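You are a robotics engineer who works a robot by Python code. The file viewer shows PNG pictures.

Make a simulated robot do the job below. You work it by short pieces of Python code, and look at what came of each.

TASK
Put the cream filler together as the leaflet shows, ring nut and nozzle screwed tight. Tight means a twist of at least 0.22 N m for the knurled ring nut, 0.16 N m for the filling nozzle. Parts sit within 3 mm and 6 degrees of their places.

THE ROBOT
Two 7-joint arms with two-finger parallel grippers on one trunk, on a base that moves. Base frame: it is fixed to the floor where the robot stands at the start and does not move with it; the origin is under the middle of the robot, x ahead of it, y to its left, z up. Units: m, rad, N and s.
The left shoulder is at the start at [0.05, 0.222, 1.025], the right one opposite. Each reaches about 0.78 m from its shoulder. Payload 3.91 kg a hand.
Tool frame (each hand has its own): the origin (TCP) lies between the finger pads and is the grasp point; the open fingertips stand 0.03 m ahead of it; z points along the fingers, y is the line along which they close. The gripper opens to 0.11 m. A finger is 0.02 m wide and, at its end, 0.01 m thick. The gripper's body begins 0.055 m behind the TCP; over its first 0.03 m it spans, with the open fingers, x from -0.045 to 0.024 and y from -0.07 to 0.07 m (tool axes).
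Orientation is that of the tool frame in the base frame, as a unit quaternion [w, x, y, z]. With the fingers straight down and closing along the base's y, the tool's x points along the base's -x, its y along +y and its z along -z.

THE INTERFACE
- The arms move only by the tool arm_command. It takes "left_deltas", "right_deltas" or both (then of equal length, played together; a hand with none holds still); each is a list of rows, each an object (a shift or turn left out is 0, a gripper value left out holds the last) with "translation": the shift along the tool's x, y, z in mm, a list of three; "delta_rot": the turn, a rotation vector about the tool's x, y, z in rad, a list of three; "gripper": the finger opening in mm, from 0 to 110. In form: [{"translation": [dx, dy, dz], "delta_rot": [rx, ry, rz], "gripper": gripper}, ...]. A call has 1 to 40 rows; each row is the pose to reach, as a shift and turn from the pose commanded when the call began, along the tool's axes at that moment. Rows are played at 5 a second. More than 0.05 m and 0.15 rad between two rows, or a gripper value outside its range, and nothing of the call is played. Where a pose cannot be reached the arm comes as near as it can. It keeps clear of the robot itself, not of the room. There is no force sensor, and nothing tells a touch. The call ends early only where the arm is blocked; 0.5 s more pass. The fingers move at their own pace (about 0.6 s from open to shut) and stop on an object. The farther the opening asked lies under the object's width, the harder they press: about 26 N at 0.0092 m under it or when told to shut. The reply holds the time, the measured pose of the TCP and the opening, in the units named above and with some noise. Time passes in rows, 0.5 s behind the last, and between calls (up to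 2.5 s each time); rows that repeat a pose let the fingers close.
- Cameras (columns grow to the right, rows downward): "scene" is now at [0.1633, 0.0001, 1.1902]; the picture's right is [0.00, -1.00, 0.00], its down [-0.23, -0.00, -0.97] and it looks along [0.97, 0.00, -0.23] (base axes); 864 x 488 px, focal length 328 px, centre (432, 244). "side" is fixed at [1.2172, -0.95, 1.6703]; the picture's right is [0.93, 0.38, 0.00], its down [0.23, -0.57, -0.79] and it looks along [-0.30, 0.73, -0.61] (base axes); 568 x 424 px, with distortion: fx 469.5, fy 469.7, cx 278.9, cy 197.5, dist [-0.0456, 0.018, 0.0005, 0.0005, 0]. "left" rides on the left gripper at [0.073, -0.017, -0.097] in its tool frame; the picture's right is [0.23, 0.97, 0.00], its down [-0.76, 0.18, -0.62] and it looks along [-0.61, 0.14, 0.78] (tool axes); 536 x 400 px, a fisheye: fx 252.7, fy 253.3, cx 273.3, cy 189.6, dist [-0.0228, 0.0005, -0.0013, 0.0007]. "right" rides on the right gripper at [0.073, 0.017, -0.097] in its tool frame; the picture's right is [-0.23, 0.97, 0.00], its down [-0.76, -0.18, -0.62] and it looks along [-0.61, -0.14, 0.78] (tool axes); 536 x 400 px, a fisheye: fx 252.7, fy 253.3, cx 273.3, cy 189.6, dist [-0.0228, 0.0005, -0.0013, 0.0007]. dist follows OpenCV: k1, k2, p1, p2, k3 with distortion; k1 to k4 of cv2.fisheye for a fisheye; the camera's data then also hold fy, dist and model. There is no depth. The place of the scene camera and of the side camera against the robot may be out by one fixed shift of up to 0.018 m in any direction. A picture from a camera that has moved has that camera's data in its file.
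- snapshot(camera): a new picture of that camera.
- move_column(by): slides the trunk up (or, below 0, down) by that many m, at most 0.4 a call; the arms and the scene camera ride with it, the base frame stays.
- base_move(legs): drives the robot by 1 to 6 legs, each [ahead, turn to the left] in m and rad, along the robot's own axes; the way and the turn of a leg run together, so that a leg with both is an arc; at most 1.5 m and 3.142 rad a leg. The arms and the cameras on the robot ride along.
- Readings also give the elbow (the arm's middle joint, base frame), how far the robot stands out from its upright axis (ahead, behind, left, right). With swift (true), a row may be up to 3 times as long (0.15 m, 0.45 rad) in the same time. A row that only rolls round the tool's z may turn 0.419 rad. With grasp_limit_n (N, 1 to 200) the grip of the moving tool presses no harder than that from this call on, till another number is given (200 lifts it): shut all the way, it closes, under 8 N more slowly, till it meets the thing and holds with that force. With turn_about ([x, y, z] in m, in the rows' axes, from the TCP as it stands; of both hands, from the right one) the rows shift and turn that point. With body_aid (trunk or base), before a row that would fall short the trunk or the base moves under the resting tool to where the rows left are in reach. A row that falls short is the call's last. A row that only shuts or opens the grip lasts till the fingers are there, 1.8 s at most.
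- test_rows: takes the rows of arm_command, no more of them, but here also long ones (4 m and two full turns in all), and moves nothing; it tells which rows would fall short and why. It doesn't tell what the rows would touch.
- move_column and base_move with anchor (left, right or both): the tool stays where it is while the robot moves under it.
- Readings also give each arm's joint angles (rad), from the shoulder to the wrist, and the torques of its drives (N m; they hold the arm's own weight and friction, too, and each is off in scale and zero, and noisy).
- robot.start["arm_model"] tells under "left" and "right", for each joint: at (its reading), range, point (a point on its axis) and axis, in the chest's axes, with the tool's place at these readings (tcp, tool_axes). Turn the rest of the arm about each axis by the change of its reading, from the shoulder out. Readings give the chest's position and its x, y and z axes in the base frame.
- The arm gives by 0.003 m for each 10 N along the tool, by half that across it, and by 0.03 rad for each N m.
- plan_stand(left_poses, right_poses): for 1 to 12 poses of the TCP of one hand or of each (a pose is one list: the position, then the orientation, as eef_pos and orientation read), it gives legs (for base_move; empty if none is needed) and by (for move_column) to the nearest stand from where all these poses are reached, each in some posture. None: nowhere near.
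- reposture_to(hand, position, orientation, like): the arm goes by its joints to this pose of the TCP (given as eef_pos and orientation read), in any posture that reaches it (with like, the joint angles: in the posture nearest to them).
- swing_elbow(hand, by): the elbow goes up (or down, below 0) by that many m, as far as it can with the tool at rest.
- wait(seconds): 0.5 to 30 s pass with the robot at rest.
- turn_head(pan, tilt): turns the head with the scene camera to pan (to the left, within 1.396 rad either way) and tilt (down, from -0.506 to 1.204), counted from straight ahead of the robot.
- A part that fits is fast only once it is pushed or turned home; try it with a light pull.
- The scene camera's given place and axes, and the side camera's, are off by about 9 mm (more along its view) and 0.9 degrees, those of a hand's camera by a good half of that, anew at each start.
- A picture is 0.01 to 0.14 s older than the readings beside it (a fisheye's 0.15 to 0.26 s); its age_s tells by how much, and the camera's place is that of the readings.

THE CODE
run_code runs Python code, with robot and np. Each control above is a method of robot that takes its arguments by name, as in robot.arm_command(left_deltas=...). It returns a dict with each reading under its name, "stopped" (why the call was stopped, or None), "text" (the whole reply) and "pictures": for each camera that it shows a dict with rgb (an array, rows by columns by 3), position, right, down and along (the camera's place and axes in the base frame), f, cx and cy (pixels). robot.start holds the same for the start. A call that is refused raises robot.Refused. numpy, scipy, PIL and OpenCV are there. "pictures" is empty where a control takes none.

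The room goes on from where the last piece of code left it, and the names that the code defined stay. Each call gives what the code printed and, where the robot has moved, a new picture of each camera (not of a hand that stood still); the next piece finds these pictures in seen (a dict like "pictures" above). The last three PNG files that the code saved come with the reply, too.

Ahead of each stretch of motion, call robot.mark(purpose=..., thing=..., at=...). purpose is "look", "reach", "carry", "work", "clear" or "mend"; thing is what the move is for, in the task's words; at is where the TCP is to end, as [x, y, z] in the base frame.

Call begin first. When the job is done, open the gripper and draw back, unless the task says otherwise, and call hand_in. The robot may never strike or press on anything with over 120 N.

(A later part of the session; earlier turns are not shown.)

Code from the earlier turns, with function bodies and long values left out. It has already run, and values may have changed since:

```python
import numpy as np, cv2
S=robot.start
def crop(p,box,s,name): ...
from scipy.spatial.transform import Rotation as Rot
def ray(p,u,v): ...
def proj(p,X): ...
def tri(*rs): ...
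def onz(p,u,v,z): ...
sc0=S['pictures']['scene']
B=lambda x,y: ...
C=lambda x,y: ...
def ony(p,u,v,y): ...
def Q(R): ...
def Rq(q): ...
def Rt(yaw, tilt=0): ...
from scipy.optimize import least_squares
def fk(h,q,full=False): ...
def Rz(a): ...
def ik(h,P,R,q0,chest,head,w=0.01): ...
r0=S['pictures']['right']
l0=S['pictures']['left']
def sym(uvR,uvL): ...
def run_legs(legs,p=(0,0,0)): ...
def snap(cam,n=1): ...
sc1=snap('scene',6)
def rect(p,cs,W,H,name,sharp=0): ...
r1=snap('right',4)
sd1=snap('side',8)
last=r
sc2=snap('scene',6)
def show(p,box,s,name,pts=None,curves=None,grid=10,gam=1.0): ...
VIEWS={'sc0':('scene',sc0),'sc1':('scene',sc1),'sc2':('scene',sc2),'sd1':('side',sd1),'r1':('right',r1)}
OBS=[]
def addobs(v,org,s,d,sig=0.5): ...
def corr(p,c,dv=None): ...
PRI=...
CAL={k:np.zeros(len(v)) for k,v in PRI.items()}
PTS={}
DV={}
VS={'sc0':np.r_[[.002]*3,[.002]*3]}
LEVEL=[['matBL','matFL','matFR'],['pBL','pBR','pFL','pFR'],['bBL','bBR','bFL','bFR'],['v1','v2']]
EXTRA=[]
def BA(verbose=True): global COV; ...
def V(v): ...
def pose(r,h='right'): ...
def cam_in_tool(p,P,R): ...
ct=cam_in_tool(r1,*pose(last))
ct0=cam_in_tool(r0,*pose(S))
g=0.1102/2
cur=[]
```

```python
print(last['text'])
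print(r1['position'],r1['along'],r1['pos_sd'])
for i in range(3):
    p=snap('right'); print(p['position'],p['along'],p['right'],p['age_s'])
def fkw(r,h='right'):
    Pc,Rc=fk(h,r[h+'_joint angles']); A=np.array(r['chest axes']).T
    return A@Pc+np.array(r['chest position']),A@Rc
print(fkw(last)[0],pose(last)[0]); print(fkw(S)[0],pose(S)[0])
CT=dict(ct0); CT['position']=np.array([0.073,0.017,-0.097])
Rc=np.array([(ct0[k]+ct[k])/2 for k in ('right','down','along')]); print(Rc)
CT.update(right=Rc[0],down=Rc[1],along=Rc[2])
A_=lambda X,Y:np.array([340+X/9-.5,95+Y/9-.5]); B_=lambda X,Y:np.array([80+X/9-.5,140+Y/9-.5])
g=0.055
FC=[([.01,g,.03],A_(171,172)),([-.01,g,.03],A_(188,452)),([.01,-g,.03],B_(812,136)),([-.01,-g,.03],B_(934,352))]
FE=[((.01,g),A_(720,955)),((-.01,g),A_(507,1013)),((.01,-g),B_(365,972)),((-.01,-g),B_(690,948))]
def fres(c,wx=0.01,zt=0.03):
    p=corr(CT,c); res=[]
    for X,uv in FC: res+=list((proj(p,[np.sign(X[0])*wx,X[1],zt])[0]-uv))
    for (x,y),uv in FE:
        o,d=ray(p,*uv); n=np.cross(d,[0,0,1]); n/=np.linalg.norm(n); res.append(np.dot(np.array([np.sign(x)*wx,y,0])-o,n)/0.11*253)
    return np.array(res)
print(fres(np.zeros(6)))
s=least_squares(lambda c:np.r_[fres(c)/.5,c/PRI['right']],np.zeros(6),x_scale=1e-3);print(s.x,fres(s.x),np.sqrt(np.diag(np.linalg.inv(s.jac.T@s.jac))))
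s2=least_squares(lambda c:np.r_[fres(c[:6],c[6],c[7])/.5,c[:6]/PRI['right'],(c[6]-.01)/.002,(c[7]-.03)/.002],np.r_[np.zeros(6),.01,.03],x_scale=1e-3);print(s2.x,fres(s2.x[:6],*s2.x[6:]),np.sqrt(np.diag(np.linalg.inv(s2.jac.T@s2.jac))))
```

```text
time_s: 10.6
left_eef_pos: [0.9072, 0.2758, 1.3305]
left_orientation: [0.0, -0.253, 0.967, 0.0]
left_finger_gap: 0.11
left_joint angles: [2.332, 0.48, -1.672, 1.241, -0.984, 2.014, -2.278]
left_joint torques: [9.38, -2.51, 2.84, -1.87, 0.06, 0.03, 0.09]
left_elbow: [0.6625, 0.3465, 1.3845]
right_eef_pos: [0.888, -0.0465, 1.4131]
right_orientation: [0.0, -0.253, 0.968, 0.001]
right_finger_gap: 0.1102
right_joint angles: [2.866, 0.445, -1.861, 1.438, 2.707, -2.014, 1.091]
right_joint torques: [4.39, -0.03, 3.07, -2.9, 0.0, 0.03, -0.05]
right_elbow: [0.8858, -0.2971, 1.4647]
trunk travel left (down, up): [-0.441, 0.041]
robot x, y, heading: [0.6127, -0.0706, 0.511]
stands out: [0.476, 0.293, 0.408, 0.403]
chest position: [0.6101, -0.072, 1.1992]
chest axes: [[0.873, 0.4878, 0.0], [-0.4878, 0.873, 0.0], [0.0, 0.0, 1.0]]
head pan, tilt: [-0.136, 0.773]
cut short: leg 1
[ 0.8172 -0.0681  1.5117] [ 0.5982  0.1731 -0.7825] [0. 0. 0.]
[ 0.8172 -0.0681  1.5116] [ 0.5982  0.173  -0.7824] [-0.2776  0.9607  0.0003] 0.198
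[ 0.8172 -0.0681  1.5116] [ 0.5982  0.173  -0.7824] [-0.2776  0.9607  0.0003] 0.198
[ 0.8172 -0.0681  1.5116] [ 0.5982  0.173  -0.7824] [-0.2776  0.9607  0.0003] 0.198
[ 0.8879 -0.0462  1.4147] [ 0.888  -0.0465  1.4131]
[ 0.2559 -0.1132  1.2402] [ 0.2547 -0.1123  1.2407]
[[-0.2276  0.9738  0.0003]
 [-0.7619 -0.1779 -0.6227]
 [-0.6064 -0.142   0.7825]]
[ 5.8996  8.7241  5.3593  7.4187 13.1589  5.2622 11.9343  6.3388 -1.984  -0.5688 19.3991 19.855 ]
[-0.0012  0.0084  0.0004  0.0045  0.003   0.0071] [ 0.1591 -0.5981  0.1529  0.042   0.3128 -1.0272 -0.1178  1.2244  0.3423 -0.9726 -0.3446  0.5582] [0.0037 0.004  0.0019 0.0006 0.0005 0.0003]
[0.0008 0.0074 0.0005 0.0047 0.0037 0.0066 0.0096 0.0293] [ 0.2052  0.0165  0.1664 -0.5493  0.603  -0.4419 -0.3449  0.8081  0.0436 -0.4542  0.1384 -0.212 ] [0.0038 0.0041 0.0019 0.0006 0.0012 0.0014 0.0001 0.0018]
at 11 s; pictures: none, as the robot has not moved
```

```python
print(last['stopped'])
from scipy.spatial.transform import Slerp
from scipy.ndimage import gaussian_filter1d
PRI['right']=np.r_[[.007]*3,[.005,.005,.008]]; PRI['left']=PRI['right']
EXTRA[:]=[lambda cal,dv,P:fres(cal['right'],0.0096,0.0297)/0.7]
VSD=np.r_[[.001]*3,[.001]*3]
for v in ('sc1','sc2','r1'): VS[v]=VSD
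BA()
CMD={'right':[np.array([0.8878,-0.0463,1.4135]),Rt(0.511),110.],'left':[np.array([0.9073,0.2756,1.3305]),Rt(0.511),110.]}
def path(h,wps,vmax=0.04,wmax=0.13,n=None,smooth=0.02,rollmax=None):
    """wps: list of (P,R,grip); returns smooth world poses"""
    P0,R0_,g0=CMD[h]; Ps=[P0];Rs=[R0_];Gs=[g0]
    for P,R,g in wps:
        Ps.append(np.array(P,float) if P is not None else Ps[-1]); Rs.append(R if R is not None else Rs[-1]); Gs.append(g if g is not None else Gs[-1])
    Ps=np.array(Ps); rr=Rot.from_matrix(np.array(Rs))
    L=[max(np.linalg.norm(Ps[i+1]-Ps[i])/vmax,(rr[i].inv()*rr[i+1]).magnitude()/wmax,1e-3) for i in range(len(Ps)-1)]
    T=np.r_[0,np.cumsum(L)]; tt=np.linspace(0,T[-1],2000)
    Pd=np.array([np.interp(tt,T,Ps[:,k]) for k in range(3)]).T
    if len(wps)>1 and smooth>0:
        sg=smooth/vmax/(tt[1]-tt[0]); m=min(int(4*sg)+1,1999)
        ext=np.vstack([2*Pd[0]-Pd[m:0:-1],Pd,2*Pd[-1]-Pd[-2:-m-2:-1]]); Pd=gaussian_filter1d(ext,sg,axis=0,truncate=4)[m:m+2000]
    N=n or int(np.ceil(T[-1]+1.6))
    a=min(1.5/N,0.5); u=np.arange(1,N+1)/N
    s=np.where(u<a,u**2/(2*a),np.where(u>1-a,1-a-(1-u)**2/(2*a),u-a/2))/(1-a)
    ts=np.clip(s*T[-1],0,T[-1]); Ro=Slerp(T,rr)(ts).as_matrix()
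    out=[(np.array([np.interp(t,tt,Pd[:,k]) for k in range(3)]),Ro[i],float(np.interp(t,T,Gs))) for i,t in enumerate(ts)]
    out[-1]=(Ps[-1],Rs[-1],Gs[-1]); return out
def rows(h,ps):
    P0,R0_,_=CMD[h]
    return [dict(translation=(R0_.T@(P-P0)*1000).tolist(),delta_rot=Rot.from_matrix(R0_.T@R).as_rotvec().tolist(),gripper=float(g)) for P,R,g in ps]
LOG=[]
def play(right=None,left=None,quiet=False,**kw):
    global last
    d={}
    if right and left:
        n=max(len(right),len(left)); right=right+[right[-1]]*(n-len(right)); left=left+[left[-1]]*(n-len(left))
    if right: d['right_deltas']=rows('right',right)
    if left: d['left_deltas']=rows('left',left)
    r=robot.arm_command(**d,**kw); last=r
    for h,ps in (('right',right),('left',left)):
        if not ps: continue
        CMD[h]=[np.array(ps[-1][0]),ps[-1][1],ps[-1][2]]
        P,R=pose(r,h); e=P-CMD[h][0]; er=Rot.from_matrix(R@CMD[h][1].T).as_rotvec()
        LOG.append((h,CMD[h][0],CMD[h][1],{k:v for k,v in r.items() if k!='pictures'}))
        if not quiet: print(h,'t',r['time_s'],'cmd',CMD[h][0],'err mm',np.round(e*1000,1),'fk',np.round((fkw(r,h)[0]-CMD[h][0])*1000,1),'rot',np.round(er,3),'gap',r[h+'_finger_gap'],'\n   q',r[h+'_joint angles'],'tau',r[h+'_joint torques'],'chest',r['chest position'])
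    extra=[l for l in r['text'].split('\n') if l.split(':')[0] not in S]
    if r['stopped'] or extra: print('!!',r['stopped'],extra)
    return r
def test(right=None,left=None):
    d={}
    if right and left:
        n=max(len(right),len(left)); right=right+[right[-1]]*(n-len(right)); left=left+[left[-1]]*(n-len(left))
    if right: d['right_deltas']=rows('right',right)
    if left: d['left_deltas']=rows('left',left)
    print(len(right or left),robot.test_rows(**d)['text'])
RL=Rt(np.radians(-45),np.radians(55)); PL=np.array([0.758,0.256,1.084])
pl=path('left',[((0.80,0.32,1.20),Rt(-0.2,0.5),None),(PL,RL,None)])
pr=path('right',[((1.06,-0.125,1.16),Rt(0.5),60),((1.097,-0.139,1.04),Rt(0.5),40)])
test(left=pl);test(right=pr)
```

```text
None
scene [-0.0029  0.0193  0.0091  0.0028 -0.     -0.0048  0.007  -0.0007  0.0015] sd [0.0029 0.0037 0.0025 0.0033 0.004  0.0036 0.0035 0.0036 0.0054]
side [-0.0139  0.0005 -0.0067  0.0085  0.0051  0.0093] sd [0.004  0.0043 0.0036 0.0049 0.0053 0.0067]
right [0.0014 0.0075 0.0006 0.0047 0.0035 0.0069] sd [0.0036 0.0041 0.0023 0.0006 0.0006 0.0005]
left [-0. -0.  0. -0. -0. -0.] sd [0.007 0.007 0.007 0.005 0.005 0.008]
sc0 rms 0.19 dv [ 0.      0.0005  0.0003 -0.0004  0.0001 -0.0002] []
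sc1 rms 0.16 dv [-0.0001 -0.     -0.      0.0002 -0.0003 -0.0003] []
sc2 rms 0.13 dv [ 0.0001 -0.0002 -0.0001  0.      0.0003  0.0004] []
sd1 rms 0.18 dv [-0. -0.  0.  0.  0. -0.] []
r1 rms 0.29 dv [ 0.      0.      0.     -0.0001 -0.      0.    ] []
IN [0.8803 0.1192 0.9698] [2.2 2.3 3.7]
OUT [ 0.9019 -0.0689  0.9603] [2.1 2.  3.7]
bBL [0.9041 0.1599 0.9401] [2.3 2.5 3.7]
bBR [ 0.9342 -0.0934  0.9402] [2.2 2.  3.7]
bFL [0.8466 0.1528 0.9401] [2.3 2.4 3.7]
bFR [ 0.8762 -0.1004  0.9401] [2.1 2.  3.7]
bar [0.893  0.0051 1.03  ] [2.  1.9 3.4]
blue [ 1.317  -0.2701  0.9134] [4.  3.2 4. ]
brown [1.3052 0.0893 0.9064] [4.2 3.  4.1]
lid [ 1.2108 -0.2909  0.9254] [3.4 3.1 3.8]
matBL [ 1.3634 -0.0735  0.8869] [4.4 3.  4. ]
matFL [ 1.0617 -0.0927  0.887 ] [2.7 2.3 4. ]
matFR [ 1.0799 -0.388   0.887 ] [2.9 3.3 4. ]
noz [ 1.3119 -0.3489  0.9935] [4.  3.4 3.5]
nut [ 1.1754 -0.1218  0.9128] [3.3 2.6 4. ]
pBL [0.9352 0.189  0.8941] [2.5 2.7 3.9]
pBR [ 0.9714 -0.1144  0.8941] [2.4 2.2 3.9]
pFL [0.8093 0.1737 0.8941] [2.4 2.5 3.9]
pFR [ 0.8454 -0.1295  0.8941] [2.3 2.1 3.9]
rod [ 1.1102 -0.2873  1.0329] [2.8 2.8 3.2]
v1 [ 1.1023 -0.1338  0.9265] [2.9 2.4 3.8]
v2 [ 1.1063 -0.1982  0.9264] [2.9 2.5 3.8]
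14 left hand would fall short: row 9, 10, 11, 12, 13, 14 (row 9: joint 7 at its end (1 is at the shoulder); short by 0.02 m and 0.105 rad; another posture of the arm reaches the last pose; with body_aid the robot looks for a place from which the rows are in reach)
13 every row is in reach
at 11 s; pictures: scene, side
```

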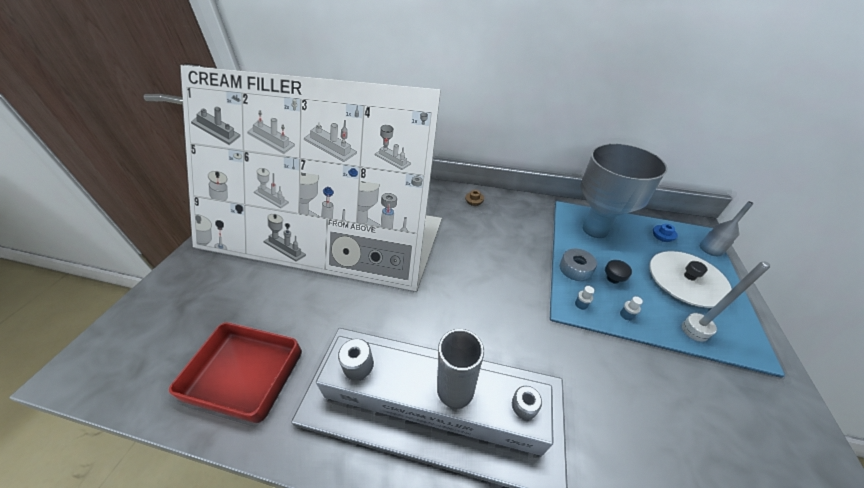

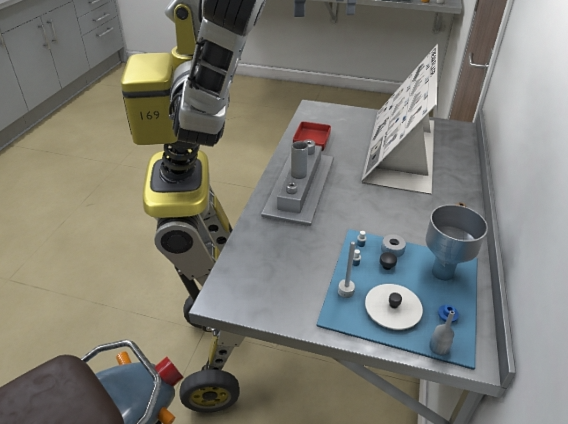

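```python
def look_pose(cam,az,el,roll,h='left'):
    # free-view centre (20 deg from tool z towards -x) aimed at az/el
    Rv=Rt(np.radians(az),np.radians(90+el))@Rz(np.radians(roll))
    R=Rv@Rot.from_euler('y',np.radians(18)).as_matrix()
    return np.array(cam)-R@np.array([0.073,-0.017 if h=='left' else 0.017,-0.097]),R
def sim(h,ps,q=None):
    q=np.array(last[h+'_joint angles']) if q is None else q; out=[]
    for P,R,g in ps:
        q,e,er=ik(h,P,R,q,last['chest position'],last['robot x, y, heading'][2]); out.append((q,e,er))
    return out
for roll in (0,-45,-90,-135,45,90):
    P,R=look_pose((0.66,0.33,1.08),-45,-17,roll)
    pl=path('left',[(P,R,None)]); o=sim('left',pl)
    print(roll,P,R[:,2],np.round(o[-1][0],2),round(max(x[1] for x in o),4)); test(left=pl)
```

```text
0 [0.7578 0.2562 1.0842] [ 0.5792 -0.5792 -0.5736] [ 0.44  0.57  0.34  2.51 -1.33  2.01 -3.  ] 0.0516
14 left hand would fall short: row 10, 11, 12, 13, 14 (row 10: joint 7 at its end (1 is at the shoulder); short by 0.019 m and 0.105 rad; another posture of the arm reaches the last pose; with body_aid the robot looks for a place from which the rows are in reach)
-45 [0.7691 0.2773 1.0616] [ 0.4434 -0.7524 -0.487 ] [ 0.17  0.46  0.43  2.17 -1.31  2.01 -3.  ] 0.0028
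12 left hand would fall short: row 9, 12 (row 9: joint 7 at its end (1 is at the shoulder); short by 0.006 m and 0.035 rad; another posture of the arm reaches the last pose; with body_aid the robot looks for a place from which the rows are in reach)
-90 [0.762  0.2838 1.0302] [ 0.4246 -0.8616 -0.2781] [-0.3   1.24  0.11  2.   -0.65  1.26 -3.  ] 0.0003
12 every row is in reach
-135 [0.7406 0.2718 1.0083] [ 0.5338 -0.8428 -0.0691] [ 1.52  1.61 -2.18  2.   -0.05  1.08 -2.96] 0.0
15 every row is in reach
45 [0.7347 0.2329 1.0846] [ 0.7524 -0.4434 -0.487 ] [ 1.04  0.67 -0.06  2.51 -1.2   2.01 -3.  ] 0.1154
18 left hand would fall short: row 11, 12, 13, 14, 15, 16, 17, 18 (row 11: joint 4, 7 at its end (1 is at the shoulder); short by 0.007 m and 0.035 rad; the last pose is in reach with the trunk moved by -0.2 m; with body_aid the robot looks for a place from which the rows are in reach)
90 [0.7133 0.221  1.0627] [ 0.8616 -0.4246 -0.2781] [ 2.34  1.07 -2.57  2.51 -2.86  0.17 -3.  ] 0.1637
23 left hand would fall short: row 11, 12, 13, 14, 15, 16, 17, 18, 19, 20, 21, 22, 23 (row 11: joint 4 at its end (1 is at the shoulder); short by 0.006 m and 0.035 rad; the last pose is in reach with the trunk moved by -0.25 m; with body_aid the robot looks for a place from which the rows are in reach)
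at 11 s; pictures: scene, side
```

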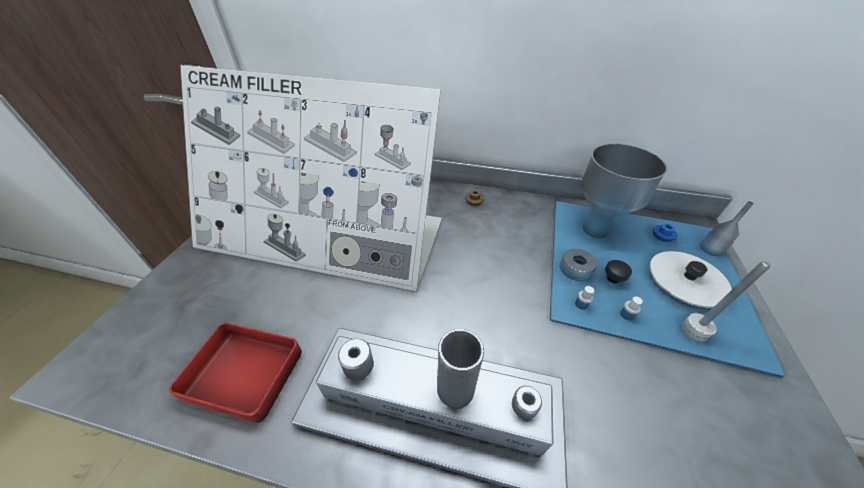

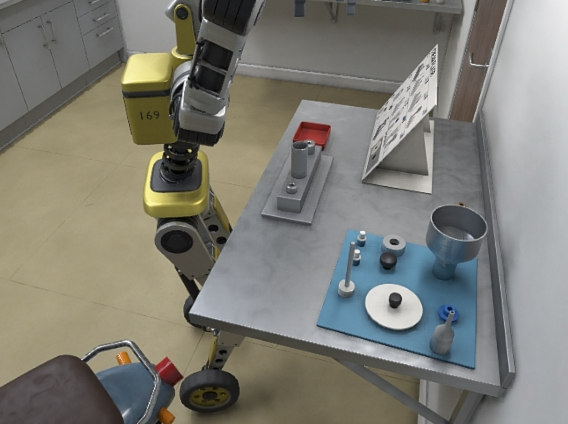

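```python
for cam,roll in [((0.63,0.26,1.07),-100),((0.63,0.26,1.07),-120),((0.63,0.27,1.06),-110)]:
    P,R=look_pose(cam,-38,-12,roll)
    pl=path('left',[(P,R,None)]); o=sim('left',pl)
    el=Rz(.511)@fk('left',o[-1][0],True)[2][3]+last['chest position']
    print(roll,P,R[:,2],np.round(o[-1][0],2),round(max(x[1] for x in o),4),el); print(robot.test_rows(left_deltas=rows('left',pl))['text'])
    cl=dict(l0); c=cam_in_tool(l0,*pose(S,'left')); cl.update(position=np.array(cam),right=R@c['right'],down=R@c['down'],along=R@c['along'])
    print(proj(cl,[PTS['IN'],PTS['OUT'],PTS['bar'],PTS['bar']+[0,0,.1],PTS['IN']+[0,0,.15]]).round().tolist())
```

```text
-100 [0.7367 0.2222 1.0231] [ 0.5545 -0.8194 -0.1452] [ 2.13  1.94 -2.57  2.3  -0.56  0.94 -3.  ] 0.0096 [0.3436 0.3561 1.1332]
left hand would fall short: row 12, 13 (row 12: joint 3, 7 at its end (1 is at the shoulder); short by 0.009 m and 0.035 rad; another posture of the arm reaches the last pose; with body_aid the robot looks for a place from which the rows are in reach)
[[272.0, 142.0], [287.0, 53.0], [241.0, 63.0], [175.0, 41.0], [150.0, 103.0]]
-120 [0.7287 0.2155 1.0124] [ 0.5936 -0.8034 -0.0466] [ 1.95  1.86 -2.57  2.27 -0.31  0.89 -3.  ] 0.0082 [0.3487 0.3667 1.1563]
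left hand would fall short: row 14, 15 (row 14: joint 3, 7 at its end (1 is at the shoulder); short by 0.006 m and 0.017 rad; another posture of the arm reaches the last pose; with body_aid the robot looks for a place from which the rows are in reach)
[[255.0, 145.0], [301.0, 67.0], [254.0, 61.0], [201.0, 17.0], [155.0, 68.0]]
-110 [0.7329 0.2293 1.0073] [ 0.5716 -0.8151 -0.0944] [ 2.04  1.9  -2.57  2.25 -0.44  0.94 -3.  ] 0.0121 [0.3457 0.3617 1.1457]
left hand would fall short: row 13, 14 (row 13: joint 3, 7 at its end (1 is at the shoulder); short by 0.014 m and 0.052 rad; another posture of the arm reaches the last pose; with body_aid the robot looks for a place from which the rows are in reach)
[[259.0, 134.0], [291.0, 53.0], [244.0, 54.0], [185.0, 21.0], [148.0, 75.0]]
at 11 s; pictures: scene, side
```

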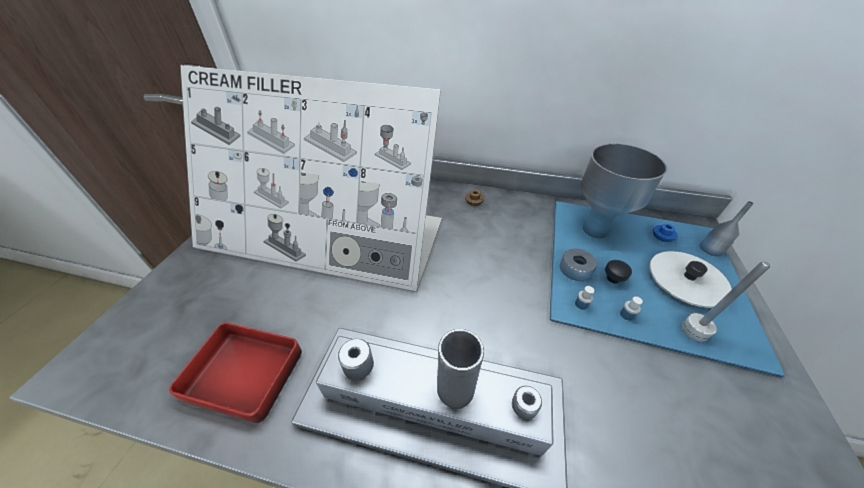

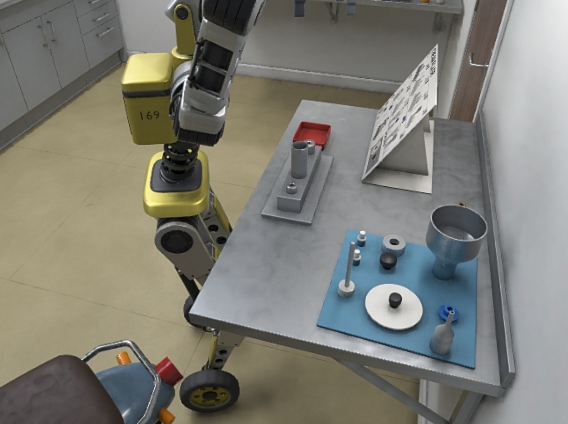

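```python
for cam,az,el,roll in [((0.64,0.28,1.08),-38,-14,-135),((0.64,0.28,1.08),-38,-14,-150),((0.63,0.27,1.08),-38,-14,-150),((0.63,0.27,1.08),-38,-14,-165),((0.64,0.29,1.08),-40,-14,-120)]:
    P,R=look_pose(cam,az,el,roll)
    pl=path('left',[(P,R,None)]); o=sim('left',pl)
    elb=Rz(.511)@fk('left',o[-1][0],True)[2][3]+last['chest position']
    print(cam,roll,len(pl),P,R[:,2],np.round(o[-1][0],2),round(max(x[1] for x in o),4),elb); print(robot.test_rows(left_deltas=rows('left',pl))['text'])
    cl=dict(l0); c=cam_in_tool(l0,*pose(S,'left')); cl.update(position=np.array(cam),right=R@c['right'],down=R@c['down'],along=R@c['along'])
    print(proj(cl,[PTS['IN'],PTS['OUT'],PTS['bar'],PTS['bar']+[0,0,.1],PTS['IN']+[0,0,.15]]).round().tolist())
```

```text
(0.64, 0.28, 1.08) -135 16 [0.7299 0.2299 1.0135] [ 0.6343 -0.7729 -0.0181] [ 1.84  1.77 -2.56  2.2  -0.08  0.91 -3.  ] 0.0 [0.3649 0.3822 1.1703]
every row is in reach
[[257.0, 132.0], [315.0, 70.0], [275.0, 52.0], [239.0, -3.0], [184.0, 31.0]]
(0.64, 0.28, 1.08) -150 17 [0.7227 0.2217 1.0108] [ 0.6831 -0.7297  0.0296] [ 1.75  1.79 -2.56  2.23  0.02  0.88 -2.91] 0.0 [0.359  0.378  1.1735]
every row is in reach
[[248.0, 131.0], [320.0, 86.0], [287.0, 59.0], [267.0, -4.0], [205.0, 14.0]]
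(0.63, 0.27, 1.08) -150 17 [0.7127 0.2117 1.0108] [ 0.6831 -0.7297  0.0296] [ 1.73  1.83 -2.57  2.27 -0.03  0.88 -2.9 ] 0.0 [0.3479 0.3685 1.172 ]
every row is in reach
[[237.0, 135.0], [312.0, 88.0], [277.0, 61.0], [257.0, -1.0], [194.0, 19.0]]
(0.63, 0.27, 1.08) -165 19 [0.7059 0.2029 1.011 ] [ 0.7348 -0.6756  0.0595] [ 1.64  1.86 -2.57  2.31  0.07  0.84 -2.8 ] 0.0 [0.341  0.3628 1.1776]
every row is in reach
[[228.0, 129.0], [312.0, 103.0], [286.0, 68.0], [285.0, 3.0], [218.0, 6.0]]
(0.64, 0.29, 1.08) -120 14 [0.7355 0.2434 1.0188] [ 0.5635 -0.8222 -0.0802] [ 2.    1.78 -2.57  2.16 -0.25  0.98 -3.  ] 0.0028 [0.366  0.3819 1.1622]
left hand would fall short: row 14 (row 14: joint 3, 7 at its end (1 is at the shoulder); short by 0.004 m and 0.017 rad; another posture of the arm reaches the last pose; with body_aid the robot looks for a place from which the rows are in reach)
[[264.0, 130.0], [301.0, 59.0], [259.0, 51.0], [208.0, 9.0], [167.0, 54.0]]
at 11 s; pictures: scene, side
```

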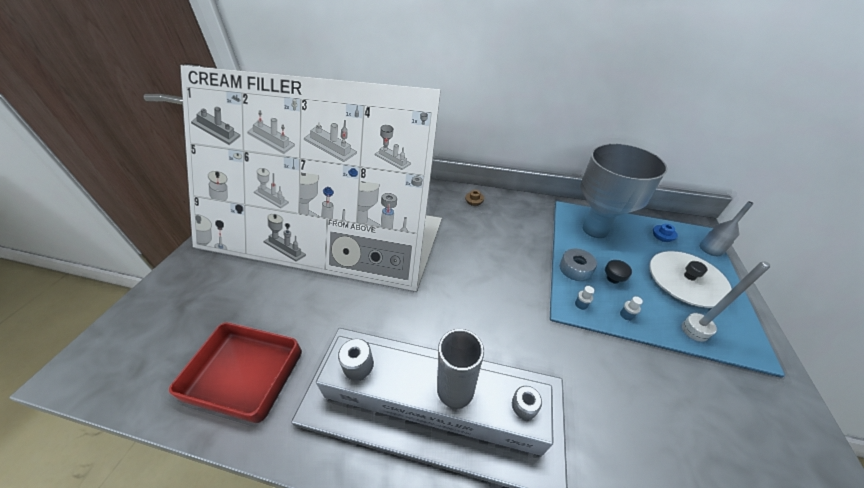

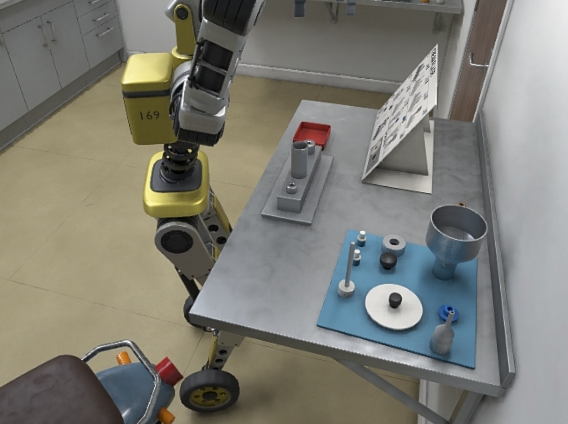

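```python
P,R=look_pose((0.638,0.28,1.08),-39,-11,-140)
pl=path('left',[(P,R,None)])
pr=path('right',[((1.08,-0.125,1.15),Rt(0.5),55),((1.1023,-0.1338,1.0),Rt(0.5),36)],n=len(pl))
t=robot.test_rows(left_deltas=rows('left',pl),right_deltas=rows('right',pr+[pr[-1]]*(len(pl)-len(pr))))['text'];print(t,P,R[:,2])
if 'every row' in t:
    robot.mark(purpose="reach",thing="first valve",at=[1.1023,-0.1338,0.942])
    r=play(right=pr,left=pl)
```

```text
left hand would fall short: row 16 (row 16: joint 3, 7 at its end (1 is at the shoulder); short by 0.003 m and 0.017 rad; another posture of the arm reaches the last pose; with body_aid the robot looks for a place from which the rows are in reach) [0.7272 0.2236 1.0177] [ 0.6356 -0.7703  0.0509]
at 11 s; pictures: scene, side
```

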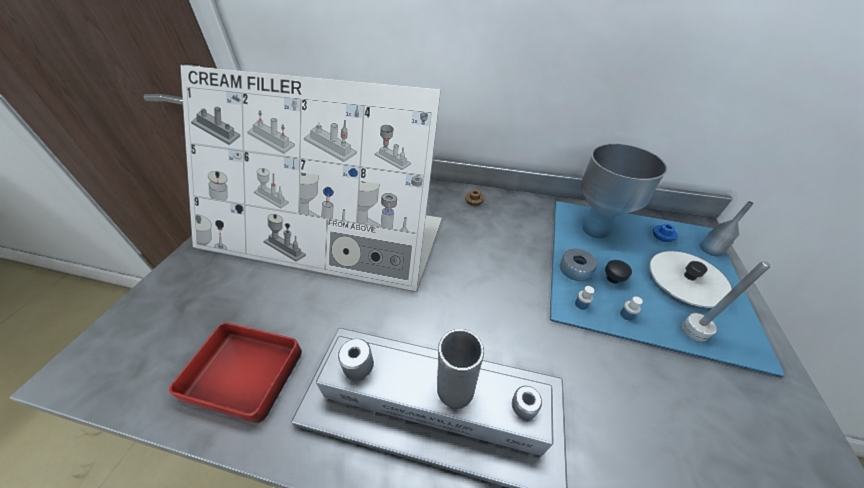

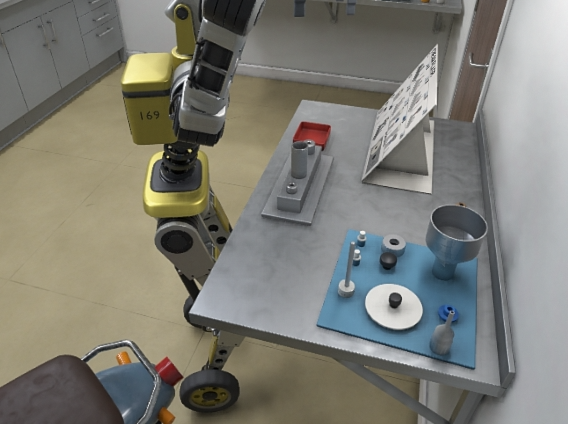

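```python
P,R=look_pose((0.638,0.28,1.08),-39,-12,-150)
pl=path('left',[(P,R,None)])
pr=path('right',[((1.08,-0.125,1.15),Rt(0.5),55),((1.1023,-0.1338,1.0),Rt(0.5),36)],n=len(pl))
t=robot.test_rows(left_deltas=rows('left',pl),right_deltas=rows('right',pr))['text'];print(t,P,R[:,2])
if 'fall short' not in t:
    robot.mark(purpose="reach",thing="first valve",at=[1.1023,-0.1338,0.942])
    r=play(right=pr,left=pl)
```

```text
every row is in reach [0.7215 0.2188 1.0144] [ 0.669  -0.7405  0.064 ]
right t 14.8 cmd [ 1.1023 -0.1338  1.    ] err mm [ 0.7 -0.8  0.2] fk [0.1 0.6 0.2] rot [ 0.    -0.002  0.001] gap 0.0358 
   q [2.037, 1.1, -2.169, 1.972, 1.695, -1.328, 0.805] tau [7.34, -3.21, 7.51, -0.36, 0.03, 0.1, -0.08] chest [0.6102, -0.072, 1.1991]
left t 14.8 cmd [0.7215 0.2188 1.0144] err mm [-0.2 -0.6 -0.5] fk [-0.5 -0.4 -0.5] rot [0.005 0.001 0.004] gap 0.11 
   q [1.602, 1.738, -2.456, 2.232, 0.103, 0.913, -3.004] tau [2.84, -0.77, 2.44, 2.09, 0.61, 0.92, 0.13] chest [0.6102, -0.072, 1.1991]
!! None ["left joints allow a turn about the tool's z of: [0.0, -6.109]", "right joints allow a turn about the tool's z of: [2.094, -3.84]"]
at 15 s; pictures: scene, right, left, side
```

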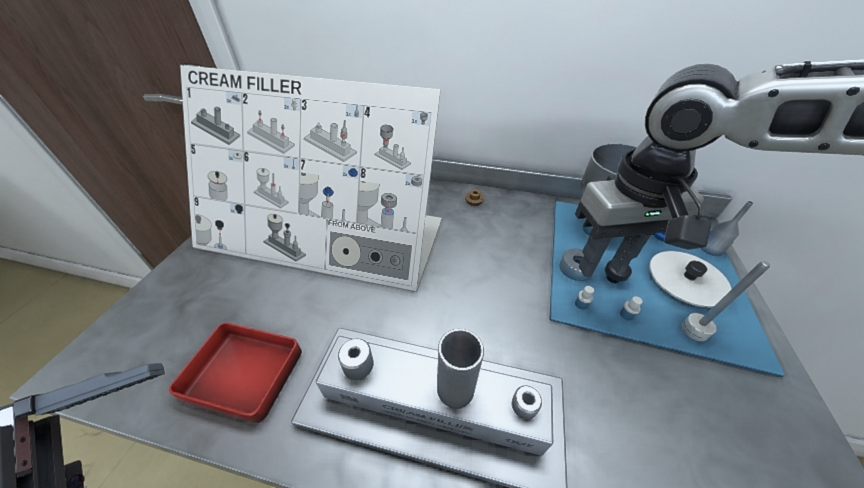

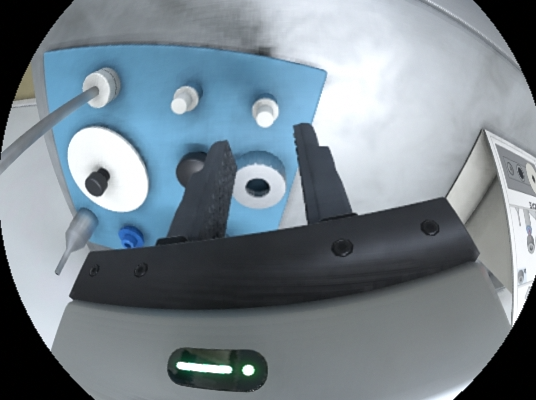

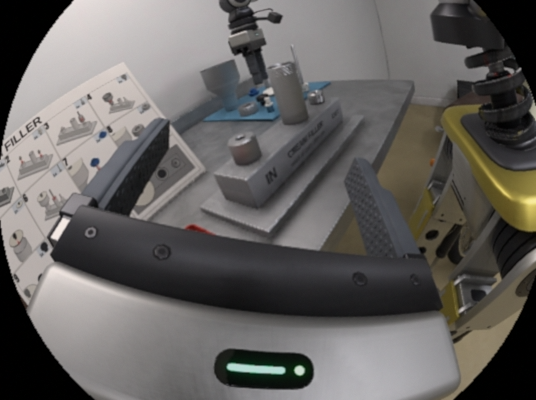

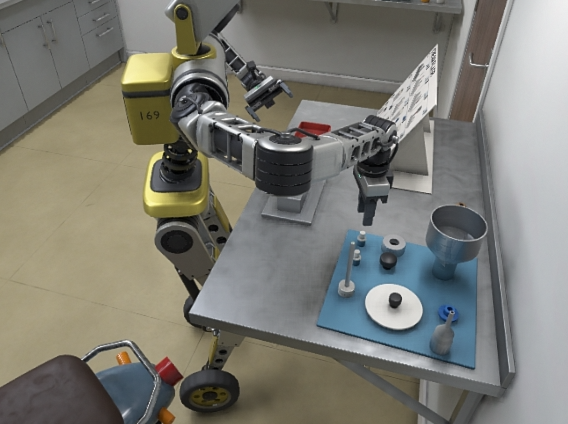

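```python
def hview(name,h='right',n=3,sig=0.0006):
    p=snap(h,n)
    Rm=np.array([p['right'],p['down'],p['along']]).T
    if h=='right':
        Rtool=Rm@np.array([CT['right'],CT['down'],CT['along']]); U,_,Vt=np.linalg.svd(Rtool);Rtool=U@Vt
        off=Rtool@CT['position']
        cands=np.array([p['position']-off,pose(last)[0],fkw(last)[0],CMD[h][0]])
        use=cands if np.linalg.norm(cands[3]-cands[:3].mean(0))<0.0025 else cands[:3]
        p['tcp']=use.mean(0); p['Rtool']=Rtool; p['position']=p['tcp']+off; p['cmd']=CMD[h][0].copy()
        print(name,'tcp',p['tcp'],'cands-cmd mm',np.round((cands[:3]-CMD[h][0])*1000,1).tolist(),'rot',np.round(Rot.from_matrix(Rtool@CMD[h][1].T).as_rotvec(),4))
    VIEWS[name]=(h,p); VS[name]=np.r_[[.001]*3,[sig]*3]; return p
r2=hview('r2'); l2=hview('l2','left',6,0.001); sc3=snap('scene',4)
show(r2,(30,35,340,260),5,'a.png',pts=proj(V('r2'),[PTS[k] for k in ('v1','v2','nut','lid','blue','matFL','matFR','noz')]))
show(l2,(185,45,425,250),6,'b.png',pts=proj(V('l2'),[PTS[k] for k in ('IN','OUT','bar','pBL','pFL','pFR','bBL','bFL','bFR','rod')]))
show(sc3,(555,215,665,330),10,'c.png')
```

```text
r2 tcp [ 1.1024 -0.1337  1.0003] cands-cmd mm [[-0.5, 0.7, 0.8], [0.7, -0.8, 0.2], [0.1, 0.6, 0.2]] rot [ 0.0008 -0.0001  0.0002]
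at 15 s; pictures: a.png, b.png, c.png
```

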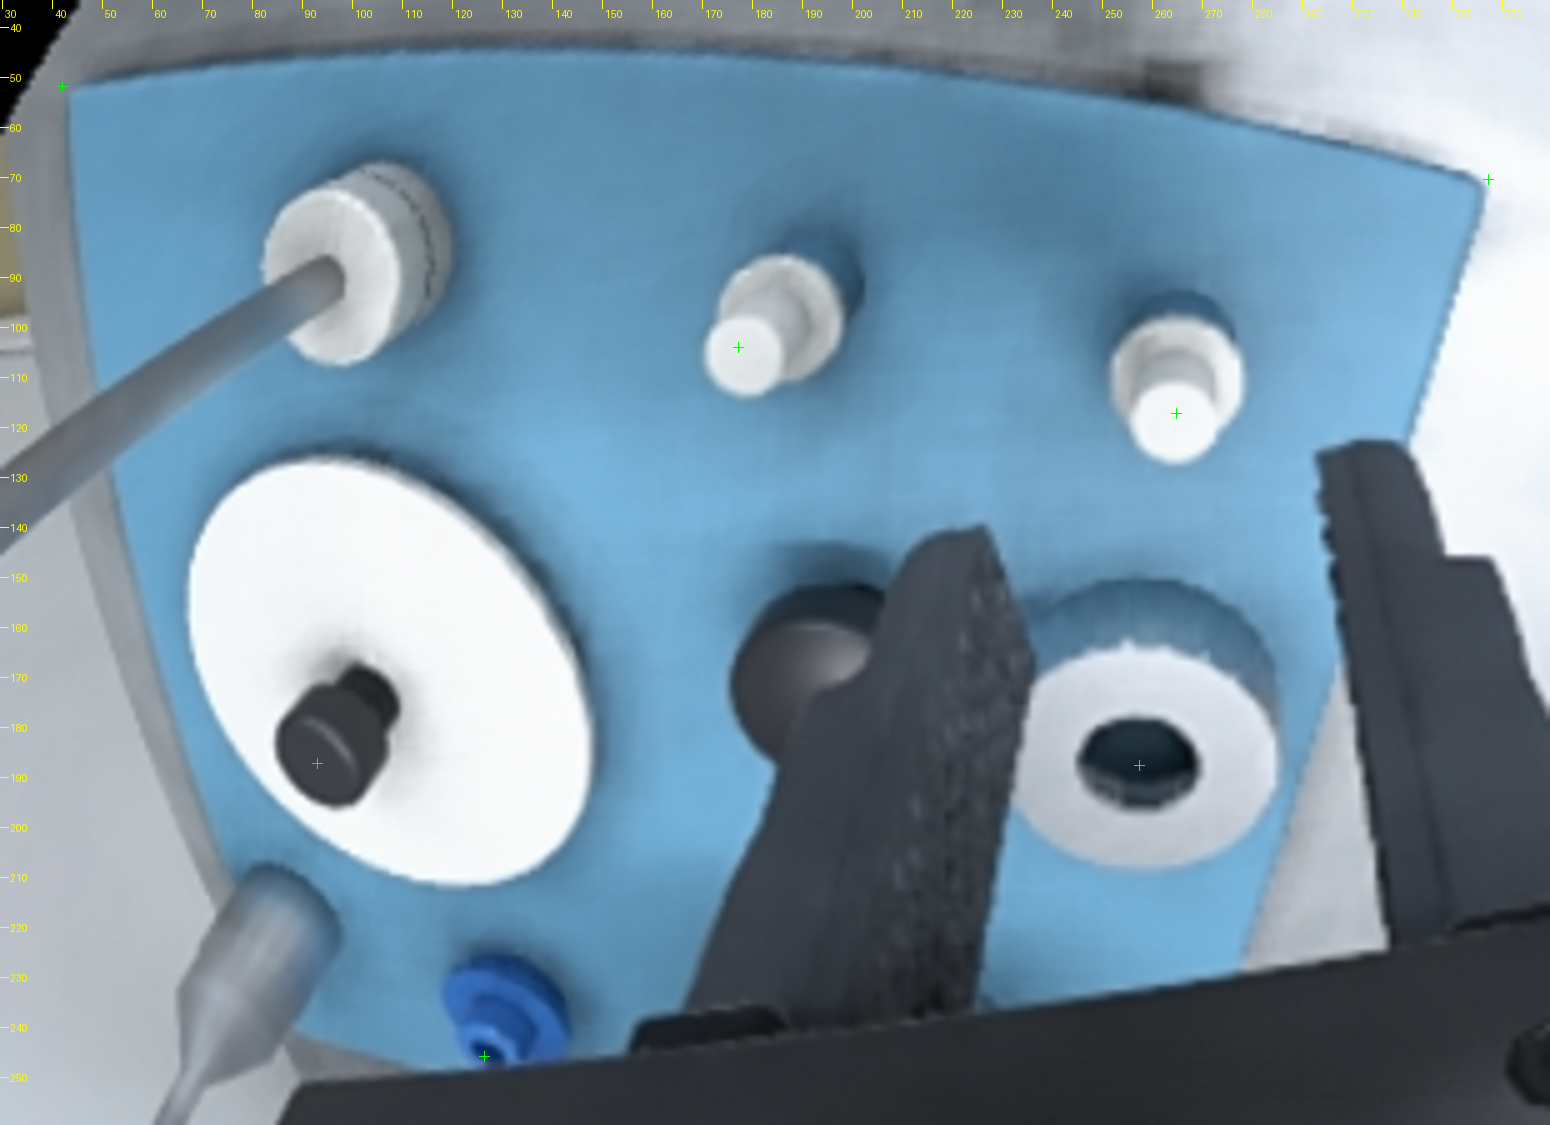

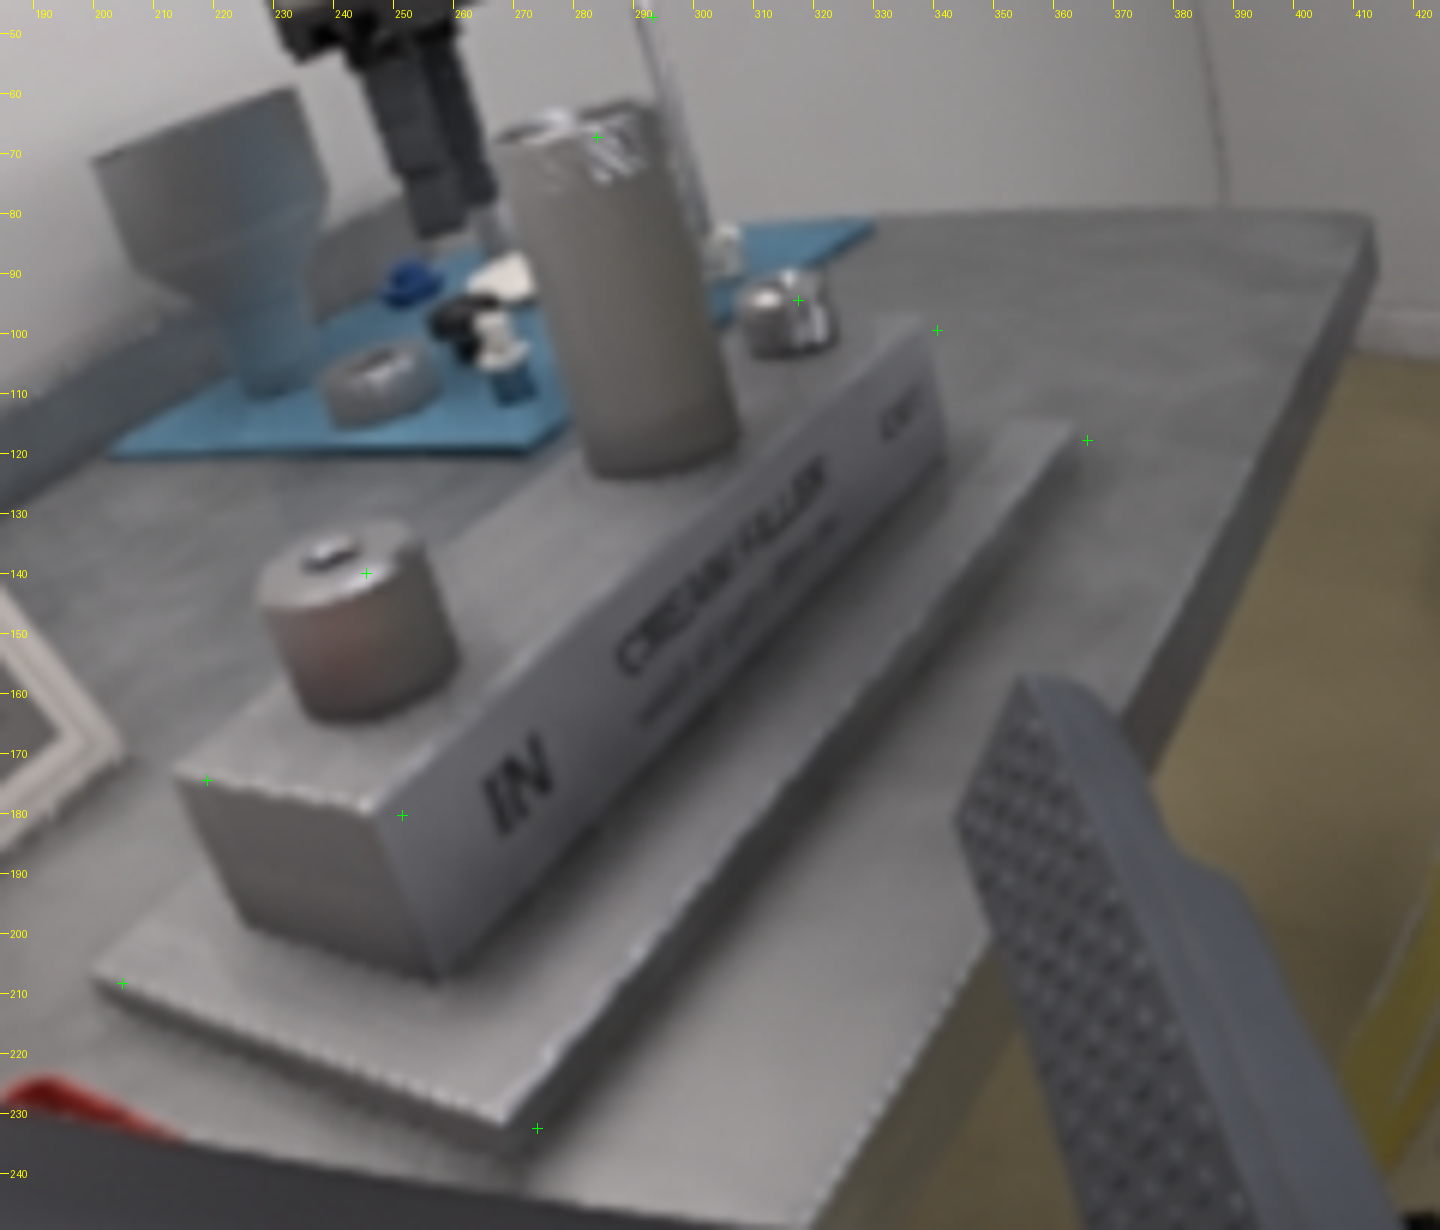

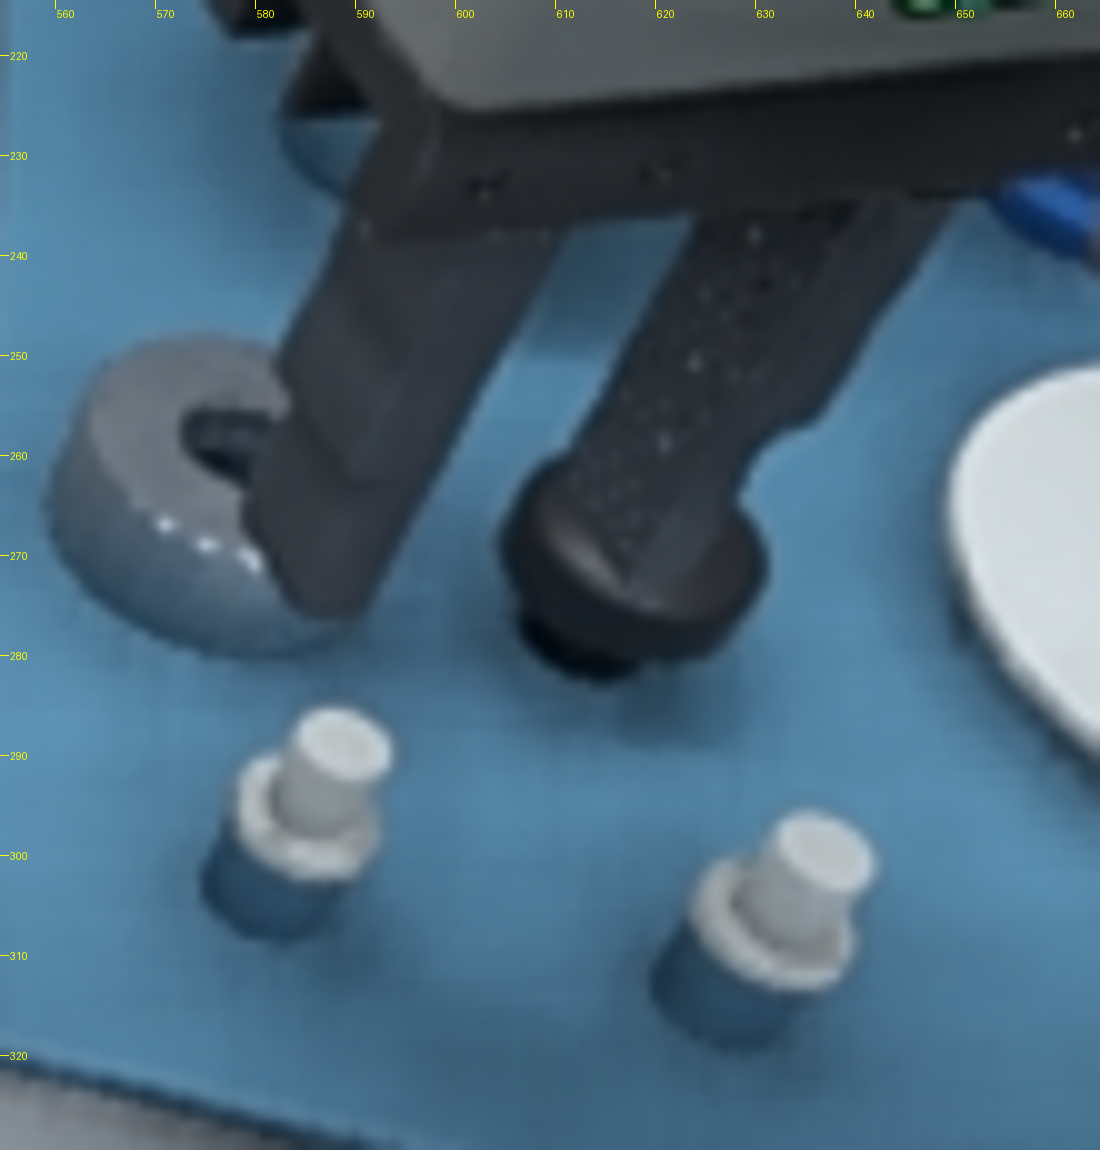

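```python
addobs('r2',(30,35),5,dict(v1=(1174,422),v2=(744,355),nut=(1138,763),blue=(487,1053),matFL=(1486,182),matFR=(68,92)),0.4)
addobs('r2',(30,35),5,dict(lid=(320,763)),1.0)
addobs('l2',(185,45),6,dict(IN=(331,553),OUT=(778,287),bar=(573,121),pBL=(88,972),pFL=(502,1122),pFR=(1078,424),bBL=(170,770),bFL=(367,805),bFR=(921,316),matBL=(105,454),matFL=(530,447),matFR=(877,222),nut=(371,360),v1=(487,315)),0.6)
A2=lambda X,Y:np.array([30+X/5-.5,35+Y/5-.5])
g2=0.0179
FC+= [([.01,g2,.03],A2(1314,452)),([.01,-g2,.03],A2(987,525)),([-.01,-g2,.03],A2(1036,660))]
FE+= [((.01,g2),A2(1390,945)),((-.01,-g2),A2(973,1010))]
def fing_sc(cal,dv,P):
    p=corr(sc2,cal['scene'],dv['sc2']); T=r2['tcp']+dv['r2'][3:];R=r2['Rtool']
    return ((proj(p,[T+R@[.0096,-g2,.0297],T+R@[.0096,g2,.0297]])-[[617.5,273.2],[590.8,275.9]])/0.8).ravel()
EXTRA[:]=[lambda cal,dv,P:fres(cal['right'],0.0096,0.0297)/0.7,fing_sc]
BA(); print(fres(CAL['right'],.0096,.0297), fing_sc(CAL,DV,PTS))
def circ(c,r,z=None,n=48):
    a=np.linspace(0,2*np.pi,n,endpoint=False); return np.c_[c[0]+r*np.cos(a),c[1]+r*np.sin(a),np.full(n,c[2] if z is None else z)]
def prof(p,c,pr,n=48): return [proj(p,circ(c,r,c[2]+dz,n)) for r,dz in pr]
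valve=[(.006,0),(.006,-.016),(.010,-.016),(.010,-.020),(.009,-.0395)]
show(V('r2'),(160,70,290,135),11,'a.png',curves=prof(V('r2'),PTS['v1'],valve)+prof(V('r2'),PTS['v2'],valve))
show(V('sc2'),(565,275,655,325),14,'b.png',curves=prof(V('sc2'),PTS['v1'],valve)+prof(V('sc2'),PTS['v2'],valve))
```

```text
scene [-0.0023  0.0201  0.0087  0.0032 -0.0005 -0.0059  0.0075  0.0009 -0.0012] sd [0.0024 0.0028 0.0022 0.0031 0.0038 0.0033 0.0029 0.0032 0.0041]
side [-0.0135  0.0004 -0.0069  0.0099  0.0076  0.0067] sd [0.0037 0.0039 0.0031 0.0043 0.0042 0.004 ]
right [-0.0001  0.0076  0.0006  0.0047  0.0033  0.0071] sd [0.0023 0.0023 0.002  0.0003 0.0004 0.0004]
left [-0.0072  0.0013 -0.0022  0.005   0.0024  0.0059] sd [0.0033 0.0032 0.003  0.0019 0.0022 0.0023]
sc0 rms 0.20 dv [ 0.0001  0.0006  0.0004 -0.0008  0.0002 -0.0005] []
sc1 rms 0.16 dv [-0.0001  0.      0.      0.0001 -0.0002 -0.0003] []
sc2 rms 0.15 dv [ 0.0001 -0.0002 -0.0002  0.0002  0.0002  0.0004] []
sd1 rms 0.19 dv [-0. -0.  0.  0.  0. -0.] []
r1 rms 0.30 dv [ 0.0001  0.0001  0.      0.      0.0001 -0.0002] []
r2 rms 0.14 dv [-0.0001 -0.0001 -0.     -0.     -0.      0.0002] []
l2 rms 0.38 dv [ 0.      0.0001  0.     -0.0001 -0.0001 -0.0002] [('matFL', [-1.3, 0.2])]
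IN [0.8813 0.1202 0.9679] [1.1 1.1 1.5]
OUT [ 0.9034 -0.0683  0.9573] [1.  0.9 1.5]
bBL [0.9056 0.1615 0.9372] [1.2 1.2 1.4]
bBR [ 0.9357 -0.0929  0.9374] [1.  0.9 1.4]
bFL [0.8477 0.1541 0.9373] [1.2 1.2 1.4]
bFR [ 0.8774 -0.0999  0.9372] [0.9 0.9 1.4]
bar [0.8943 0.0061 1.0273] [1.  0.9 1.4]
blue [ 1.3197 -0.2706  0.911 ] [1.7 1.2 1.4]
brown [1.308  0.0903 0.9039] [2.  1.4 1.8]
lid [ 1.2132 -0.2914  0.9231] [1.4 1.1 1.4]
matBL [ 1.3664 -0.0731  0.8844] [1.9 1.3 1.3]
matFL [ 1.063  -0.0923  0.8845] [0.8 0.8 1.3]
matFR [ 1.082  -0.3887  0.8844] [1.1 1.2 1.3]
noz [ 1.3148 -0.3496  0.9914] [1.7 1.3 1.4]
nut [ 1.1775 -0.1217  0.9102] [1.3 0.8 1.4]
pBL [0.9366 0.1904 0.8916] [1.3 1.3 1.5]
pBR [ 0.9729 -0.114   0.8915] [1.1 0.9 1.5]
pFL [0.8103 0.1749 0.8916] [1.3 1.3 1.5]
pFR [ 0.8462 -0.1292  0.8916] [1.2 1.1 1.5]
rod [ 1.1123 -0.2876  1.0307] [1.2 1.1 1.2]
v1 [ 1.1048 -0.1335  0.924 ] [0.9 0.7 1.3]
v2 [ 1.1086 -0.198   0.9239] [0.9 0.8 1.3]
[ 0.1935 -0.1185  0.1497 -0.6785  0.3961 -0.5141 -0.5356  0.7271 -0.8087  0.1644  0.4478 -0.4214  0.8996  0.7772  0.0631 -0.4278 -0.0412 -0.4373 -0.4646
  0.9155] [-0.8081 -0.083   1.3499  0.1209]
at 15 s; pictures: a.png, b.png
```

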